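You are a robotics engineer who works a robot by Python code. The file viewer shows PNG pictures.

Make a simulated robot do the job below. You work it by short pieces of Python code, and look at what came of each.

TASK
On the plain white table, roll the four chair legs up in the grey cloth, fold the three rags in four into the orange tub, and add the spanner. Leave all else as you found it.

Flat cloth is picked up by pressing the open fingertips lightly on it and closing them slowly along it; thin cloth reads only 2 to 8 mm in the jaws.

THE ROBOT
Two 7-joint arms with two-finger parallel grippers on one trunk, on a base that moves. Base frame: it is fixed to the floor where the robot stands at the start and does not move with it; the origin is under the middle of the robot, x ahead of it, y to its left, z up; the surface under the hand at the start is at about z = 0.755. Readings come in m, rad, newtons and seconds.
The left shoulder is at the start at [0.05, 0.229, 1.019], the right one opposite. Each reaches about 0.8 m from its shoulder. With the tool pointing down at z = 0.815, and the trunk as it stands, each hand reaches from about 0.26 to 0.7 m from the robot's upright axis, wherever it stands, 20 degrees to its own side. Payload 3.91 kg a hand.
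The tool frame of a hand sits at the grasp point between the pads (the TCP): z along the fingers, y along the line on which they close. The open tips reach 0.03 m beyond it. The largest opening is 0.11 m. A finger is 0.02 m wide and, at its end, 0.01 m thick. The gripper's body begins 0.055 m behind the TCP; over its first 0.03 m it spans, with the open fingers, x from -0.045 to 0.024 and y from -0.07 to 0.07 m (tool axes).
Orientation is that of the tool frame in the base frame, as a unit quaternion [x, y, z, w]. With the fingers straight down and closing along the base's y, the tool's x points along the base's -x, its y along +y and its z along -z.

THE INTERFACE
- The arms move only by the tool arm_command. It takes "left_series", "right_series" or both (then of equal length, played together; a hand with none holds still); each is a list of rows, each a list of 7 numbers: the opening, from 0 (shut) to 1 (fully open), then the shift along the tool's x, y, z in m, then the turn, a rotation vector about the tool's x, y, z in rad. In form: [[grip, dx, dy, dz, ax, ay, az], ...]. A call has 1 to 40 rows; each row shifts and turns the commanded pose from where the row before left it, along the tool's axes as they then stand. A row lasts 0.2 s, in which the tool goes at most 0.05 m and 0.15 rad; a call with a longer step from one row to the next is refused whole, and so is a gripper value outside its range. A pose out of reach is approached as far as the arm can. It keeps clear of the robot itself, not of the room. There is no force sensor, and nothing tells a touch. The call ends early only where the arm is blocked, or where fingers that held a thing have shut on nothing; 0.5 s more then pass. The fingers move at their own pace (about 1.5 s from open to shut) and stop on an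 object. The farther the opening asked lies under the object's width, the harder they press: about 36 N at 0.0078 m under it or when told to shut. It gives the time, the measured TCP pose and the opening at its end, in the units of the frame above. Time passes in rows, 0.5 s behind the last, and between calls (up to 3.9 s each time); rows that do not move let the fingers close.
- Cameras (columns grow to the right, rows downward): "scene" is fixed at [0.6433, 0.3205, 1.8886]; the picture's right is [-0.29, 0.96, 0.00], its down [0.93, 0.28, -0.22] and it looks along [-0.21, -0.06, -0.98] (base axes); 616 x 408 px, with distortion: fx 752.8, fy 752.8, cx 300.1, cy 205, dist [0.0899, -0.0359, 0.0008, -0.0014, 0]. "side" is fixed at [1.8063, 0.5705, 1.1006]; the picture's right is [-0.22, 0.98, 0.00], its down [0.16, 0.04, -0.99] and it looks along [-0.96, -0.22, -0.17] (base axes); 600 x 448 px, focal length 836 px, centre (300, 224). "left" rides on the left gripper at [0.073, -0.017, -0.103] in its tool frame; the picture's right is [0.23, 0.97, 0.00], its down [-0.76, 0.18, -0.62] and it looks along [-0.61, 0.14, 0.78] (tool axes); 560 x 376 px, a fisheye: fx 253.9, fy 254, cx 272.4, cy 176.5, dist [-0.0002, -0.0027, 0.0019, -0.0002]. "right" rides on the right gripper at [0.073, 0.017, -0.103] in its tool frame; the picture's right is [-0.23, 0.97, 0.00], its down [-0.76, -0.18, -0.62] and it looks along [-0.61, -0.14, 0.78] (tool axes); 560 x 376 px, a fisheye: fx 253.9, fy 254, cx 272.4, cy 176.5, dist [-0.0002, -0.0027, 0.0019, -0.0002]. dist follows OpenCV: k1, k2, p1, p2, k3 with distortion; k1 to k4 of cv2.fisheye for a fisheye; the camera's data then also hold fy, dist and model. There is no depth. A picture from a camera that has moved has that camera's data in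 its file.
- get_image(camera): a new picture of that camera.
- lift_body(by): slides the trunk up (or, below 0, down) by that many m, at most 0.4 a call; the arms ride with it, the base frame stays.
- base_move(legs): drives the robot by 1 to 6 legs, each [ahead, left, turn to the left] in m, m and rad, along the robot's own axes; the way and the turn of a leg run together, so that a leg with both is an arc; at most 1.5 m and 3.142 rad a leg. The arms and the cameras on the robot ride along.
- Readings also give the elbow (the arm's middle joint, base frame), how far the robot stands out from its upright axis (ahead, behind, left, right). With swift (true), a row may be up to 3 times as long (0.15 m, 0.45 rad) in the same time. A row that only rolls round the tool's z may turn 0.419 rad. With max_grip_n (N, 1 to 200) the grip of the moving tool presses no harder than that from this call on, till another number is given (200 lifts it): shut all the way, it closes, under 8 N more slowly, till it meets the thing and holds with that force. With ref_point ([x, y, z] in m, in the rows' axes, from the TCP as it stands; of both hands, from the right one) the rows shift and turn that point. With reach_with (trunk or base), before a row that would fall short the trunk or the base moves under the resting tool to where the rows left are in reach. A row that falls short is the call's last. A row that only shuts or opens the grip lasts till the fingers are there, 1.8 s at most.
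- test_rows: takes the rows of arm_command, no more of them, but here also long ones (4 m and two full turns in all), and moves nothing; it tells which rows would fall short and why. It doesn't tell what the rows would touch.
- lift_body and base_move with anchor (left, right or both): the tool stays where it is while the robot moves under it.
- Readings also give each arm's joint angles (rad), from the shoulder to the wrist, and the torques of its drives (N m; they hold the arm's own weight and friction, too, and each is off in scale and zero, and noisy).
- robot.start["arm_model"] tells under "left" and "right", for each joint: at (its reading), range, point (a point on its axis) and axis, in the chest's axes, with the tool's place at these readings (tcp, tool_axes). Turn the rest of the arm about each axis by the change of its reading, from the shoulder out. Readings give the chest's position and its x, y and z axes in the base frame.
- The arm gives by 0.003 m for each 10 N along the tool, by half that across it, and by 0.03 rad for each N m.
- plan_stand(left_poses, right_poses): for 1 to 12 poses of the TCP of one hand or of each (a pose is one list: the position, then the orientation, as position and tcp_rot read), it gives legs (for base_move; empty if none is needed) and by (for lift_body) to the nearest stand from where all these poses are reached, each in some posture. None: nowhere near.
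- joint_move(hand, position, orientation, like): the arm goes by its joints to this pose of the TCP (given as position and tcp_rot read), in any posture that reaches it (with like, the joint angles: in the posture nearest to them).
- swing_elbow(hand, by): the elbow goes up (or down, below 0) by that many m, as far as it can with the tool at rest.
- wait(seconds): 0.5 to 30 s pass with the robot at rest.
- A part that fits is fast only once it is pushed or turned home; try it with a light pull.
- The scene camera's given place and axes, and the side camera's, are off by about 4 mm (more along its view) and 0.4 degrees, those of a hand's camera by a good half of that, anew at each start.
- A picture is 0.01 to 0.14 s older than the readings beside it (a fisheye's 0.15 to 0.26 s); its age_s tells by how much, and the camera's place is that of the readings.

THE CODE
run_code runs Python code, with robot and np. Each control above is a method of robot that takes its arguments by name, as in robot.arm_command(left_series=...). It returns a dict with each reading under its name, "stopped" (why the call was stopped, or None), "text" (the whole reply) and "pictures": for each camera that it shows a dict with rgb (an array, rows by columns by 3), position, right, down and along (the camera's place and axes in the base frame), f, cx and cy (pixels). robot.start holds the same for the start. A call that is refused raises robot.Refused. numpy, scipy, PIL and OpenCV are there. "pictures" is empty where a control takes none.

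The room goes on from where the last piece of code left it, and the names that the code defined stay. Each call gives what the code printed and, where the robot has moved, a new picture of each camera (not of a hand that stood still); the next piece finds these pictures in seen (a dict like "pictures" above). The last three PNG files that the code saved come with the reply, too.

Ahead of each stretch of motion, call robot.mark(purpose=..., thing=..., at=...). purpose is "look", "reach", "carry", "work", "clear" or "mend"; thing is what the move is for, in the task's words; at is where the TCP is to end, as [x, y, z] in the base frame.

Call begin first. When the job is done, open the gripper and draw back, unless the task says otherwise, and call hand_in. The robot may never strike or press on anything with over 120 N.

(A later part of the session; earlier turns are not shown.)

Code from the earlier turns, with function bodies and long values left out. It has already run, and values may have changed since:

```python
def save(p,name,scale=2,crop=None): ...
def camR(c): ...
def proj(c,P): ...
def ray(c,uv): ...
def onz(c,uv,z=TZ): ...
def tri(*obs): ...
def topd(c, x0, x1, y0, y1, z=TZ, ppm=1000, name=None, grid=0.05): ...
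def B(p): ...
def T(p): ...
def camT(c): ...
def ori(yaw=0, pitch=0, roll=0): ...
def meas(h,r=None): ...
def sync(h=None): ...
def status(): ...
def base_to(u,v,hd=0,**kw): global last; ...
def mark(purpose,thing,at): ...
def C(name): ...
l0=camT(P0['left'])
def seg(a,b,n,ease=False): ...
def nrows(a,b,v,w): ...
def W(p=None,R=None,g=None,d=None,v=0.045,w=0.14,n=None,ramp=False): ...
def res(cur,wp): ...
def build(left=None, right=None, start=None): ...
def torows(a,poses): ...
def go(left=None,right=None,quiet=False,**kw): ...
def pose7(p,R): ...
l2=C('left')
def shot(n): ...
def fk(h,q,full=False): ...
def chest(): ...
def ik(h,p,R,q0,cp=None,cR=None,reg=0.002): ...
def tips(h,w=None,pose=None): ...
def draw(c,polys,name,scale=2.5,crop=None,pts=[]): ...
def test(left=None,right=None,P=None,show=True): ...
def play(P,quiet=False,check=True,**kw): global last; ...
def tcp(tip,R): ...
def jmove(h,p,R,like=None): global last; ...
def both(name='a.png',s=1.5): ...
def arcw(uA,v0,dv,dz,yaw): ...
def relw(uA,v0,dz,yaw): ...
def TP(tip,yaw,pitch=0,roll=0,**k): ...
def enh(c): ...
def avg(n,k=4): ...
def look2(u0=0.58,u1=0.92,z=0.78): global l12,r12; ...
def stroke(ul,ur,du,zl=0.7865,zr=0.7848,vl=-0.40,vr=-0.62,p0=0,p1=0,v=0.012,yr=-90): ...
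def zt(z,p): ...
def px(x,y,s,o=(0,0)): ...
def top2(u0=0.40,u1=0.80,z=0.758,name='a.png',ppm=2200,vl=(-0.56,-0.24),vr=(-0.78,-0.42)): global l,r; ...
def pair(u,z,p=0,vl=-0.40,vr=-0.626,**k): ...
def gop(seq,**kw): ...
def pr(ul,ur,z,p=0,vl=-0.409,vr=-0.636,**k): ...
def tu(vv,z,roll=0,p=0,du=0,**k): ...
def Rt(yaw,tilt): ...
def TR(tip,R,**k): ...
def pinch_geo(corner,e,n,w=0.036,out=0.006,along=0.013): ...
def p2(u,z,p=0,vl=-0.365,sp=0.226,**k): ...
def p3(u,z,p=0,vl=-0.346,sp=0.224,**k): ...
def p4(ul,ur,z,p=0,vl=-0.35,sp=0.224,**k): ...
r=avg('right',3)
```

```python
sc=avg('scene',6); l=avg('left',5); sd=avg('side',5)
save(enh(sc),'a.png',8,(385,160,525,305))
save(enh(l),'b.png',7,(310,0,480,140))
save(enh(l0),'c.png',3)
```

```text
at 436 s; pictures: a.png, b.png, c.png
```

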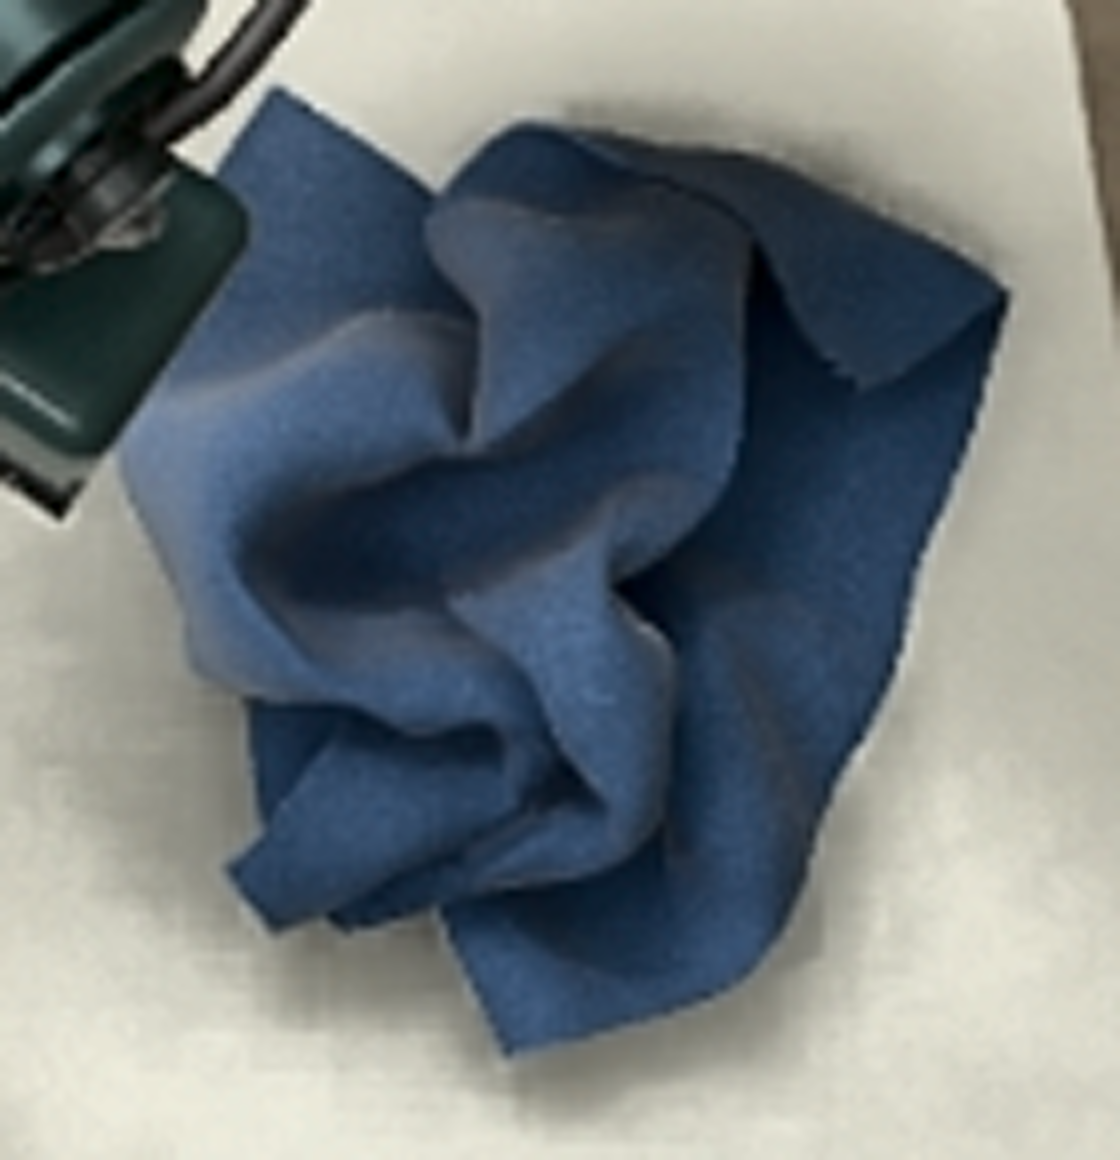

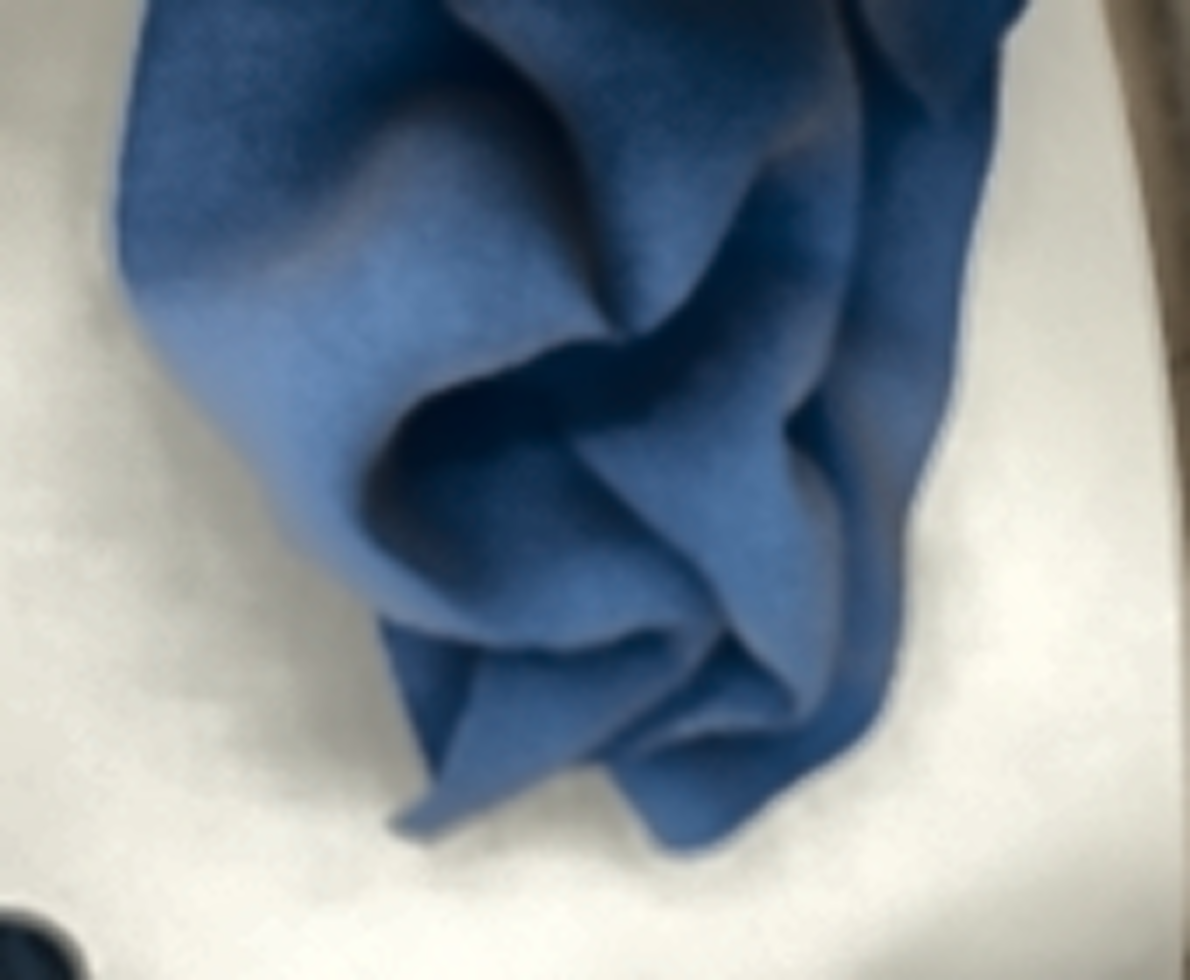

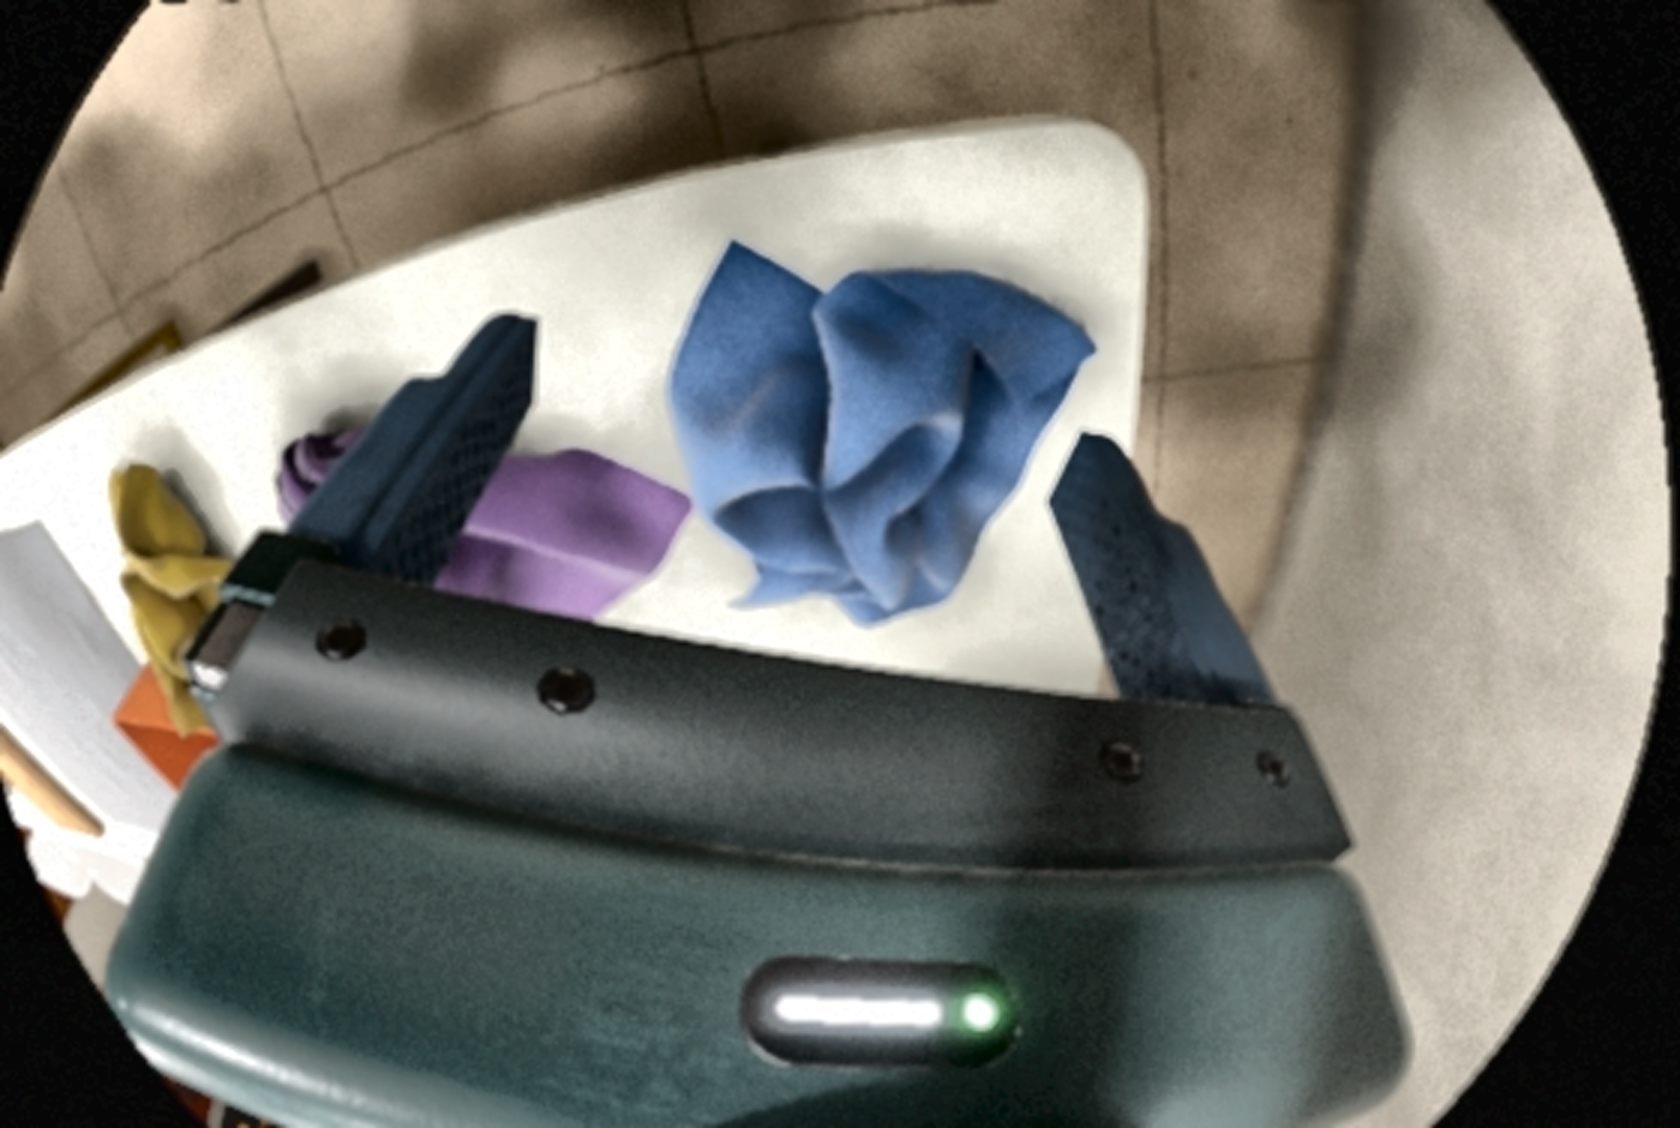

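```python
S=lambda x,y:(sc,px(x,y,8,(385,160)))
Lc=lambda x,y:(l,px(x,y,7,(310,0)))
print('B2',tri(S(862,388),Lc(940,122)))
print('B3',tri(S(507,1055),Lc(690,852)))
print('B4a',tri(S(228,872),Lc(390,825)),'B4b',tri(S(275,935),Lc(428,840)))
print('fold',tri(S(1008,293),(l0,(1095/3,350/3))))
print('B1',tri(S(280,88),(l0,(735/3,240/3))),onz(sc,px(280,88,8,(385,160)),0.758))
save(enh(l0),'a.png',9,(290,75,380,170))
save(enh(l2),'b.png',3)
save(enh(sd),'c.png',12,(370,245,440,305))
```

```text
B2 (array([0.5043054 , 0.35862076, 0.771932  ]), [0.0020146841722015487, 0.0020147789586374572])
B3 (array([0.6211185 , 0.27883487, 0.76352986]), [0.005672021786811228, 0.0056722770004266196])
B4a (array([0.58450319, 0.2265341 , 0.77644294]), [0.001957357168331623, 0.0019576753444719157]) B4b (array([0.59593876, 0.23446096, 0.76673613]), [0.0013021395725520614, 0.0013025895396771528])
fold (array([0.49108655, 0.38617741, 0.77520704]), [3.4590338469565735e-05, 3.6986190769688486e-05])
B1 (array([0.43287884, 0.25952535, 0.76004701]), [0.0007214446868393859, 0.0007216698774902946]) [0.43201502 0.2592863  0.758     ]
at 436 s; pictures: a.png, b.png, c.png
```

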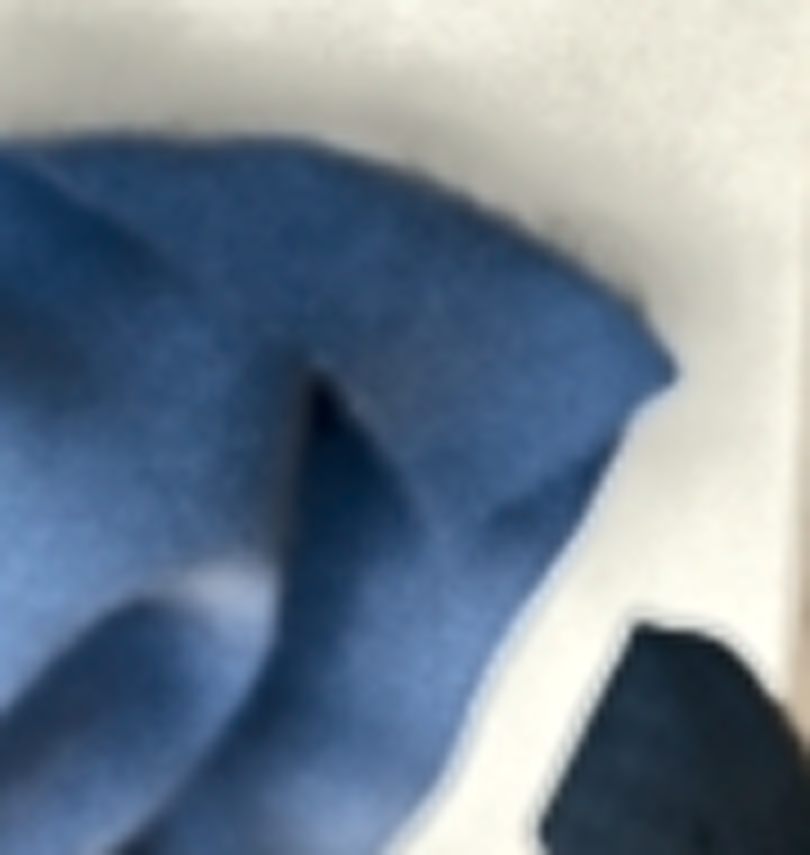

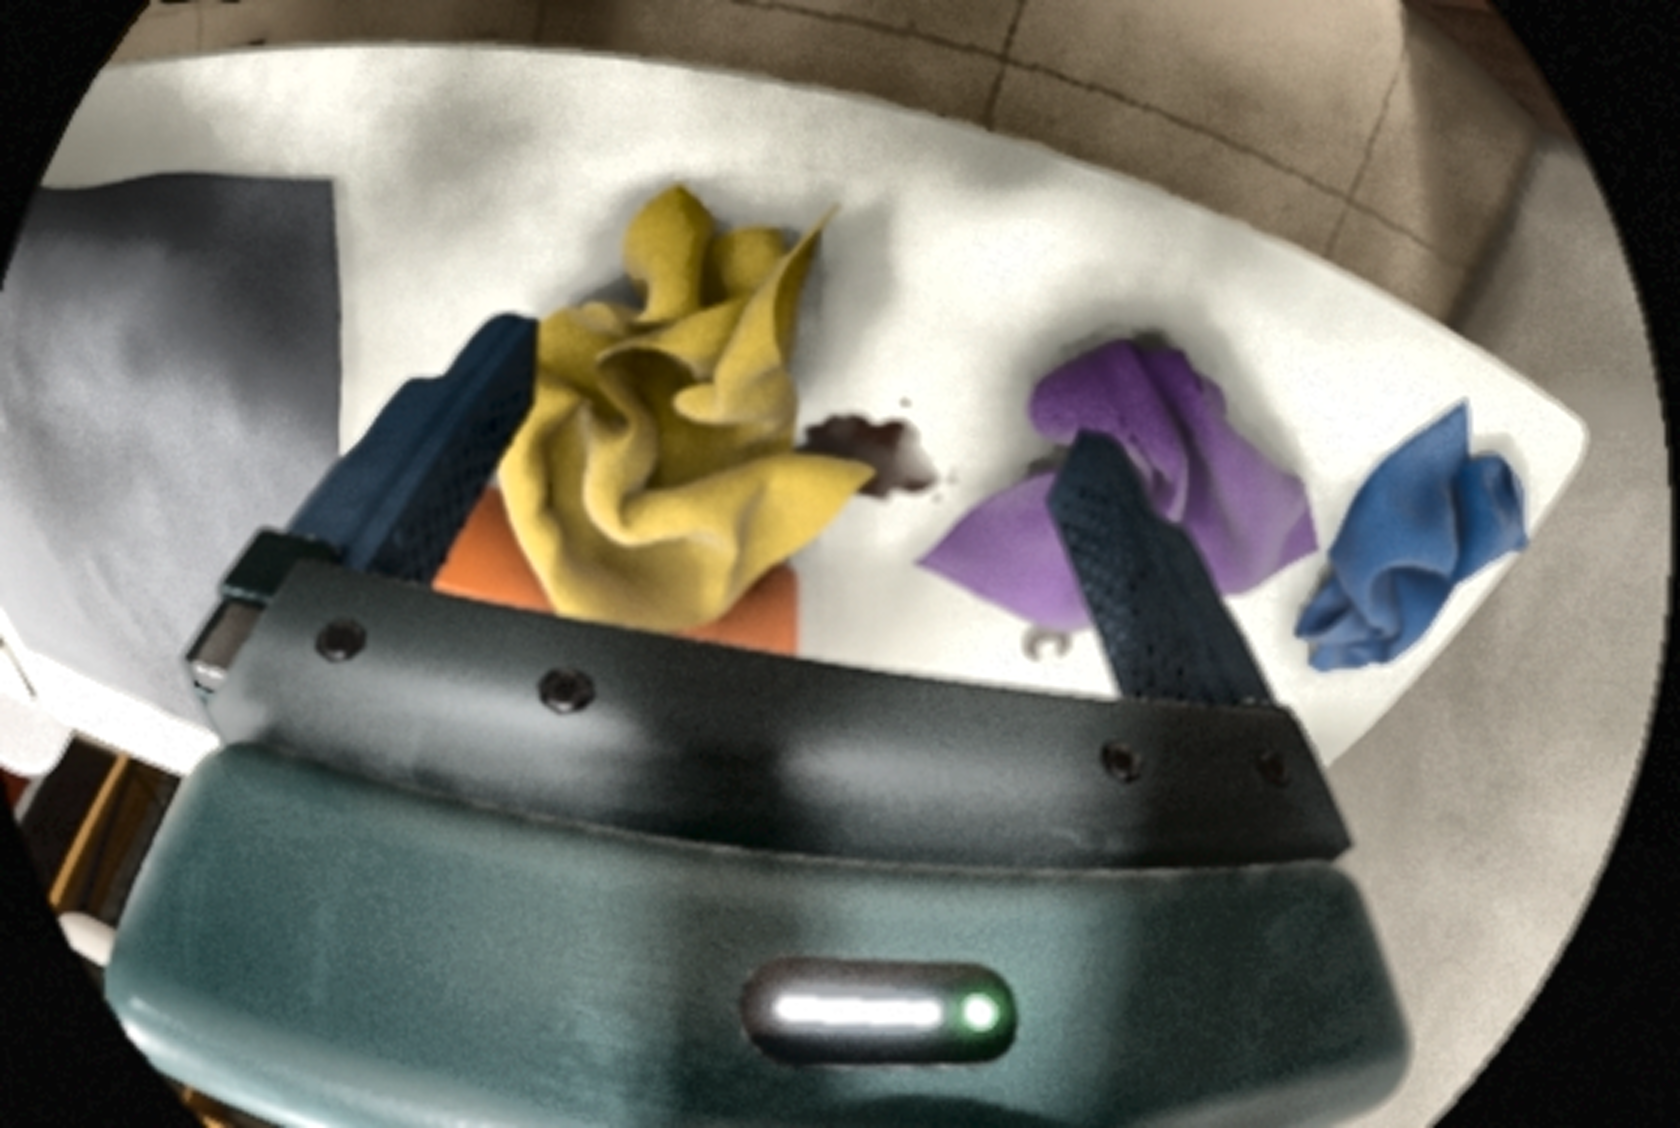

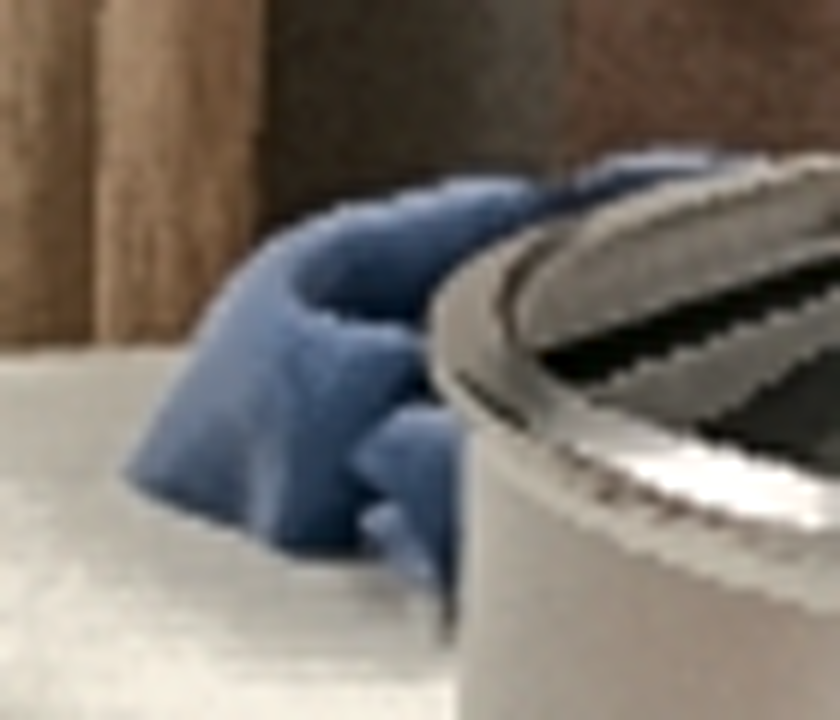

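```python
cL,fL,yL=pinch_geo((0.433,0.259),(0.77,-0.64),(-0.66,-0.75),w=0.032,out=0.005,along=0.014); yL-=180; print(cL,fL,yL)
mark('reach','blue rag',[cL[0],cL[1],0.835])
go([TP([0.47,0.225,0.865],-40,g=0.032/0.11),TR([*cL,0.805],Rt(yL,-2),v=0.03)],
   [TP([0.64,-0.23,0.885],-25),TP([0.56,-0.30,0.88],-55,g=0.036/0.11)])
l=avg('left',3); save(enh(l),'a.png',3)
topd(l,0.40,0.52,0.19,0.33,z=0.759,ppm=6000,grid=0.02,name='b.png')
```

```text
[0.45103346 0.25830903] [0.46094288 0.26956973] -41.347777219693654
t 437.7 stopped None robotT [ 0.122 -0.089] hd -0.0 chest z 1.0166 out [0.49, 0.3, 0.6, 0.52]
left [0.4504 0.2577 0.8344] cmd-meas [-0.  -0.2  0.6] rot err 0.005 w 0.0319 z [ 0.02  0.02 -1.  ] y [0.66 0.75 0.03] q [ 2.18  1.49 -2.17  2.27  1.58 -1.55  0.04] elb [0.22 0.45 1.03]
right [ 0.5596 -0.2996  0.9094] cmd-meas [ 0.4 -0.4  0.6] rot err 0.004 w 0.036 z [-0.  0. -1.] y [ 0.82  0.57 -0.  ] q [ 1.84  0.87 -1.64  1.87 -1.36  1.65 -1.17] elb [ 0.38 -0.54  1.07]
at 438 s; pictures: scene, right, left, side, a.png, b.png
```

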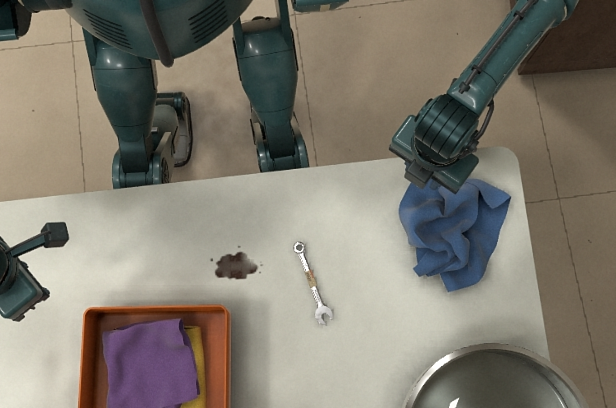

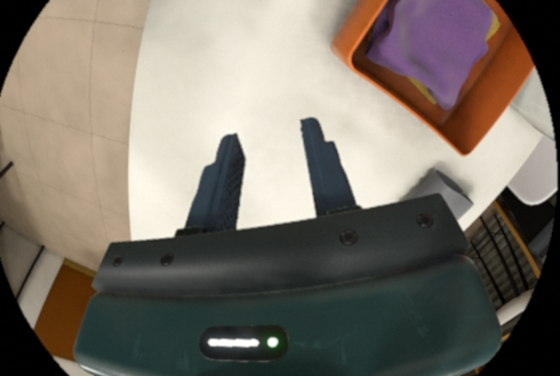

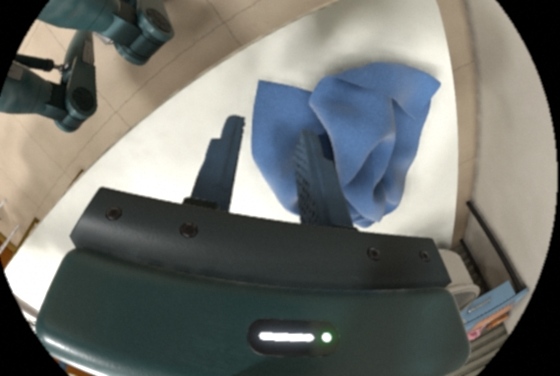

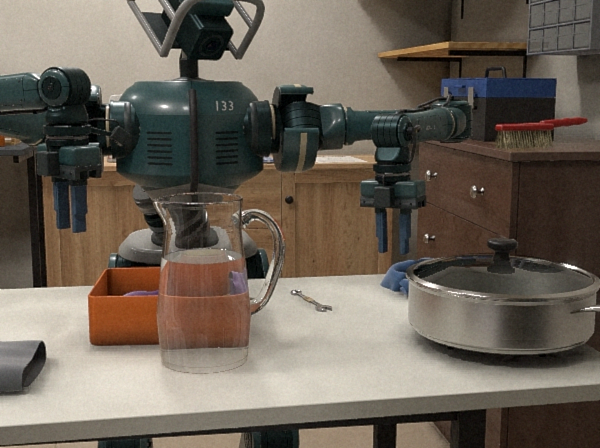

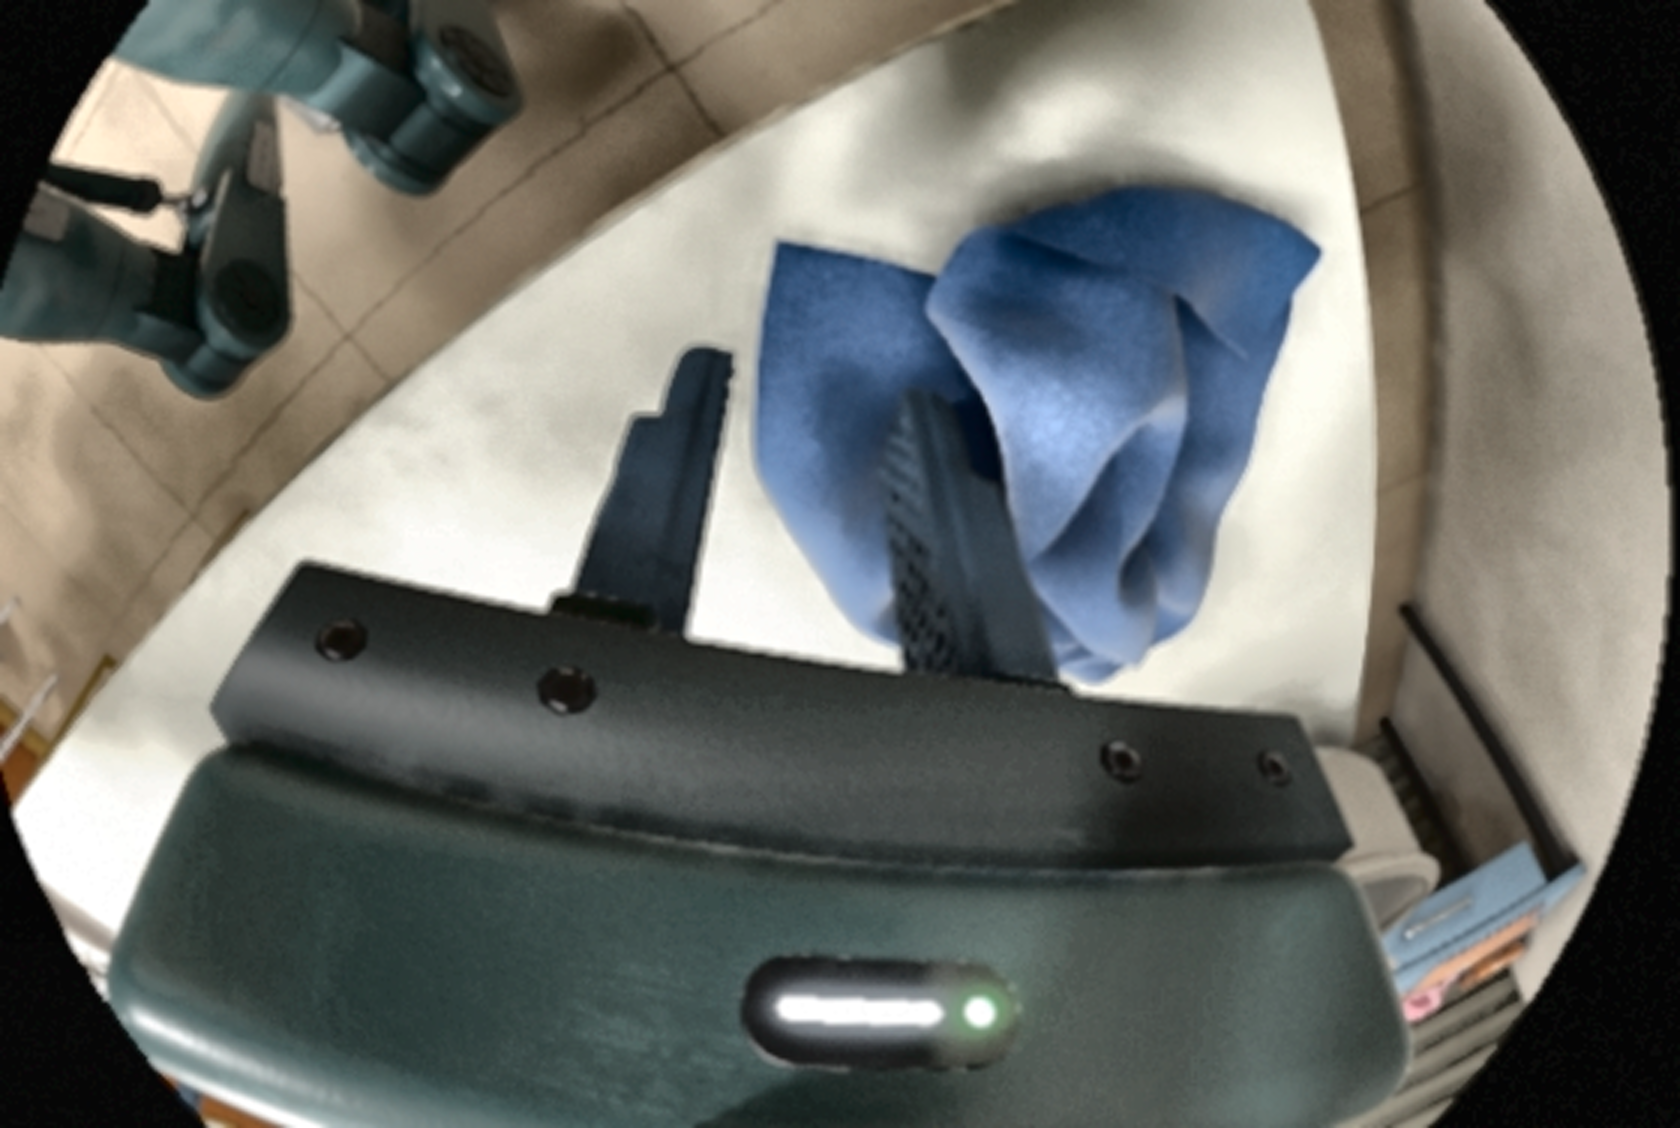

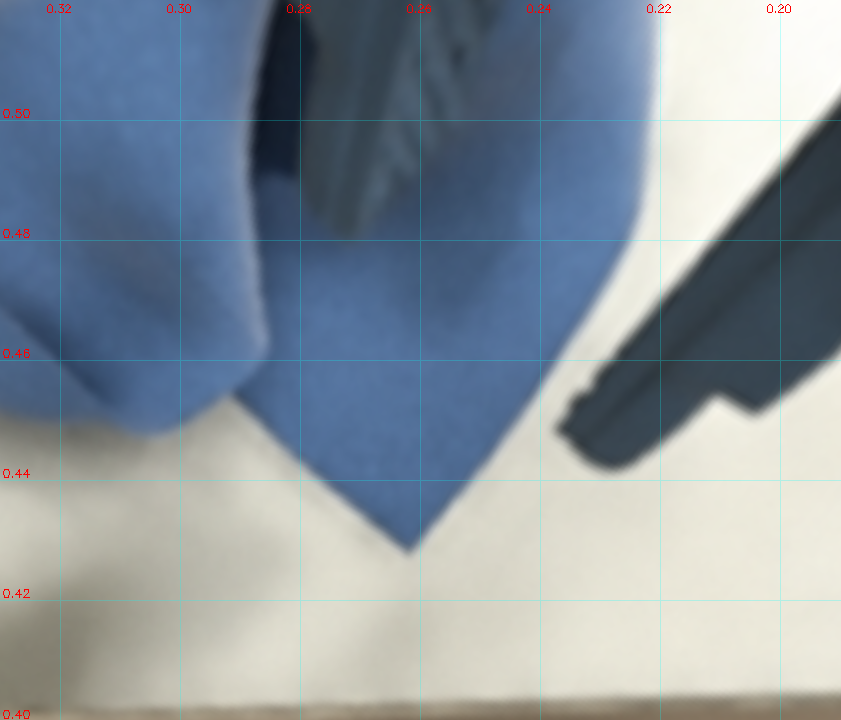

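```python
cL,fL,yL=pinch_geo((0.428,0.262),(0.79,-0.61),(-0.61,-0.79),w=0.031,out=0.004,along=0.014); yL-=180; RL=Rt(yL,-1.5); print(cL,fL,yL)
mark('reach','blue rag',[fL[0],fL[1],0.788])
go([TR([*cL,0.768],RL,g=0.031/0.11,v=0.02),TR([*cL,0.7568],RL,v=0.006)])
l=shot('left'); save(enh(l),'a.png',4,(130,0,430,230))
go([TR([*fL,0.7566],Rt(yL,-3),g=0,n=6,ramp=True),W(n=2)])
mark('carry','blue rag',[0.45,0.25,0.84])
go([TR([fL[0]-0.003,fL[1]-0.004,0.78],RL,v=0.015),TP([0.445,0.245,0.81],-42,v=0.02)])
l=shot('left'); save(enh(l),'b.png',4,(130,0,430,230))
```

```text
[0.44610944 0.26254604] [0.45497129 0.27402287] -37.67359333983043
t 438.8 stopped None robotT [ 0.122 -0.089] hd -0.0 chest z 1.0166 out [0.49, 0.3, 0.6, 0.52]
left [0.4457 0.2621 0.7867] cmd-meas [-0.1 -0.2  0.1] rot err 0.002 w 0.0319 z [ 0.01  0.02 -1.  ] y [0.61 0.79 0.02] q [ 2.06  1.5  -2.23  2.26  1.46 -1.43  0.1 ] elb [0.21 0.45 1.02]
right [ 0.5599 -0.2996  0.9094] cmd-meas [ 0.1 -0.4  0.6] rot err 0.006 w 0.036 z [-0.  0. -1.] y [ 0.82  0.57 -0.  ] q [ 1.84  0.87 -1.64  1.87 -1.36  1.65 -1.18] elb [ 0.38 -0.54  1.07]
t 440.5 stopped None robotT [ 0.122 -0.089] hd -0.0 chest z 1.0166 out [0.49, 0.3, 0.6, 0.52]
left [0.4547 0.2731 0.7873] cmd-meas [-0.7 -0.3 -0.7] rot err 0.004 w 0.0022 z [ 0.03  0.04 -1.  ] y [0.61 0.79 0.05] q [ 2.05  1.51 -2.22  2.24  1.44 -1.42  0.08] elb [0.21 0.45 1.02]
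right [ 0.5597 -0.2997  0.9094] cmd-meas [ 0.3 -0.3  0.6] rot err 0.006 w 0.036 z [-0.  0. -1.] y [ 0.82  0.57 -0.  ] q [ 1.84  0.87 -1.64  1.87 -1.36  1.65 -1.18] elb [ 0.38 -0.54  1.07]
t 441.7 stopped None robotT [ 0.122 -0.089] hd -0.0 chest z 1.0165 out [0.49, 0.3, 0.6, 0.52]
left [0.4449 0.2452 0.8403] cmd-meas [ 0.1 -0.2 -0.3] rot err 0.003 w 0.0022 z [-0.  0. -1.] y [0.67 0.74 0.  ] q [ 2.13  1.47 -2.1   2.29  1.63 -1.56  0.07] elb [0.22 0.45 1.03]
right [ 0.5599 -0.2996  0.9094] cmd-meas [ 0.1 -0.4  0.6] rot err 0.006 w 0.036 z [-0.  0. -1.] y [ 0.82  0.57 -0.  ] q [ 1.84  0.87 -1.64  1.87 -1.36  1.65 -1.18] elb [ 0.38 -0.54  1.07]
at 442 s; pictures: scene, left, side, a.png, b.png
```

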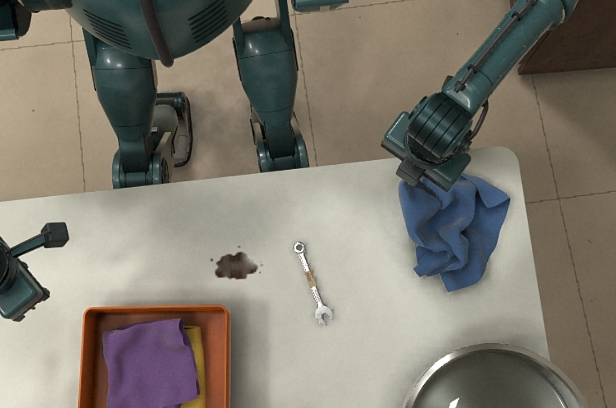

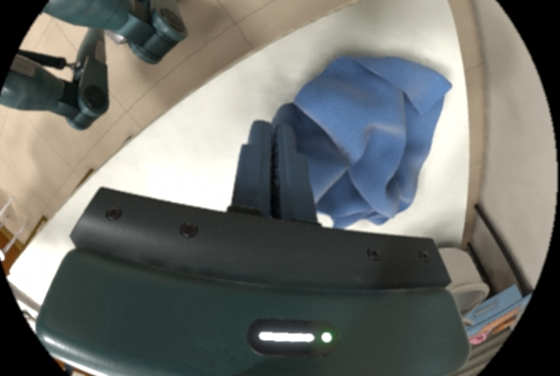

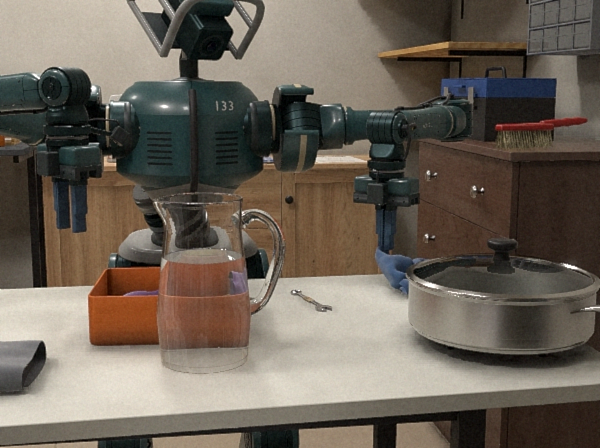

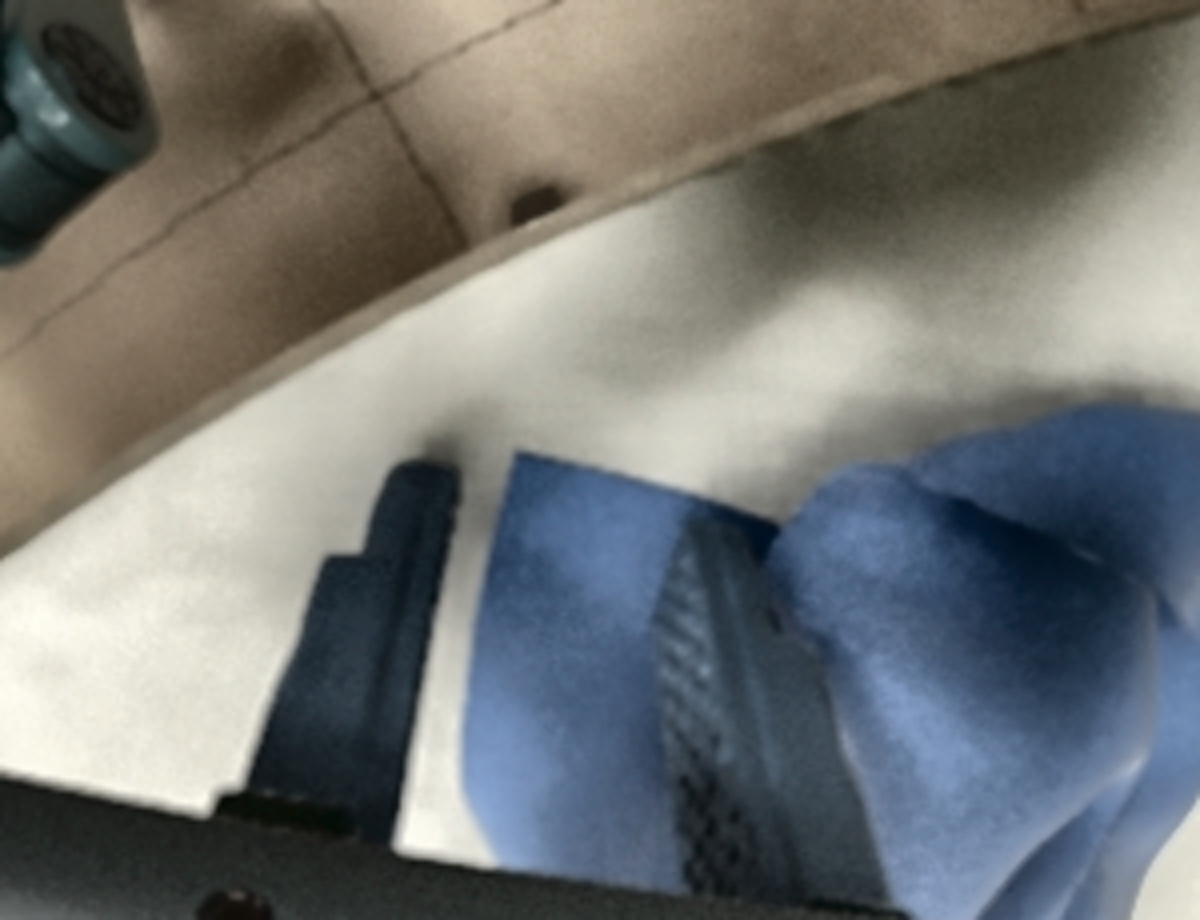

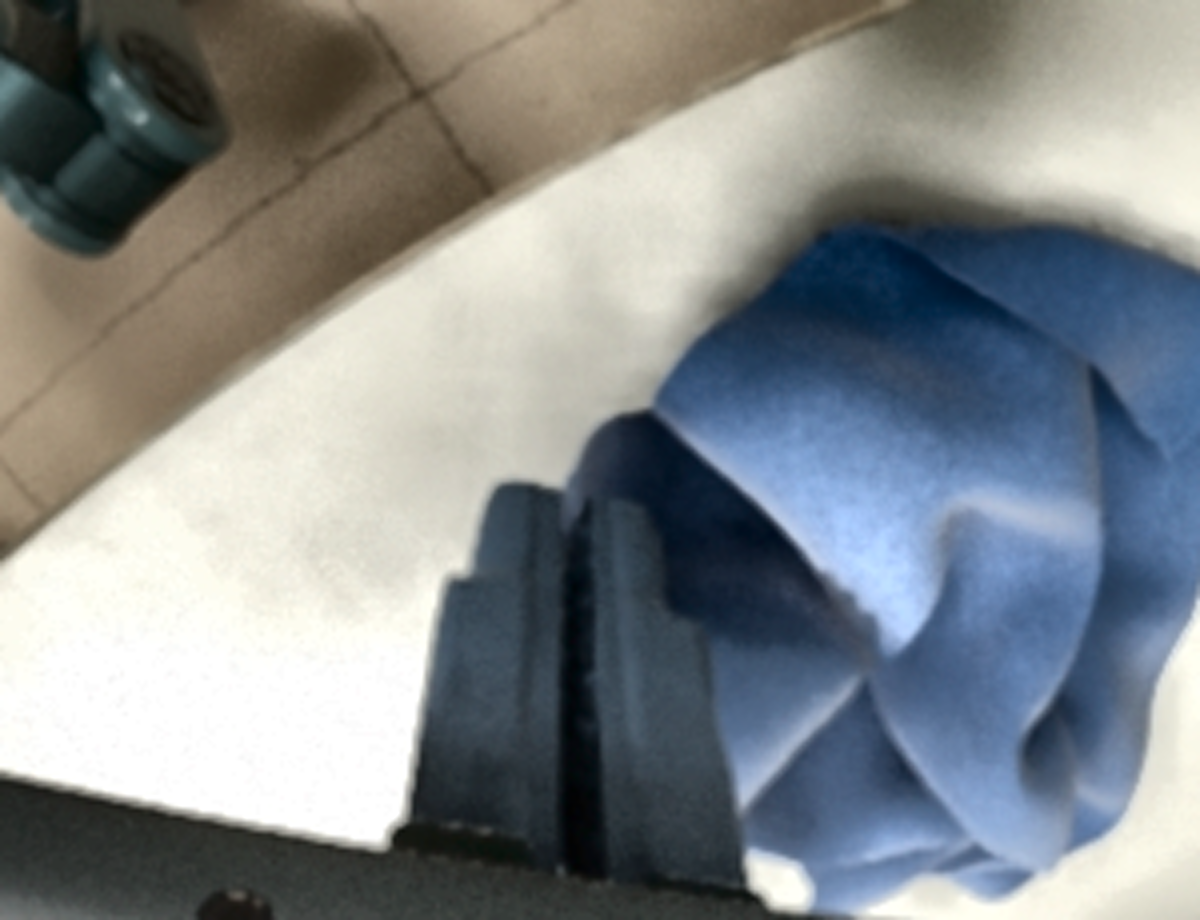

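```python
mark('carry','blue rag',[0.52,0.17,1.18])
go([TP([0.47,0.245,0.92],-50,v=0.035),TP([0.51,0.235,1.06],-60,v=0.04),TP([0.52,0.17,1.15],-65,v=0.035)])
sd=avg('side',4); sc=avg('scene',3)
save(enh(sd),'a.png',4,(230,20,450,330)); save(enh(sc),'b.png',5,(260,120,480,330))
l=avg('left',2); save(enh(l),'c.png',3)
```

```text
t 444.7 stopped None robotT [ 0.122 -0.089] hd -0.0 chest z 1.0164 out [0.49, 0.3, 0.48, 0.51]
left [0.5208 0.1708 1.18  ] cmd-meas [-0.8 -0.8  0. ] rot err 0.004 w 0.0023 z [-0. -0. -1.] y [ 0.91  0.42 -0.  ] q [ 2.64  0.7  -2.01  1.38  2.31 -2.01 -0.46] elb [0.3  0.32 1.23]
right [ 0.5599 -0.2994  0.9095] cmd-meas [ 0.1 -0.6  0.5] rot err 0.004 w 0.036 z [-0.  0. -1.] y [ 0.82  0.57 -0.  ] q [ 1.84  0.87 -1.64  1.87 -1.36  1.65 -1.18] elb [ 0.38 -0.54  1.07]
at 446 s; pictures: scene, left, side, a.png, b.png, c.png
```

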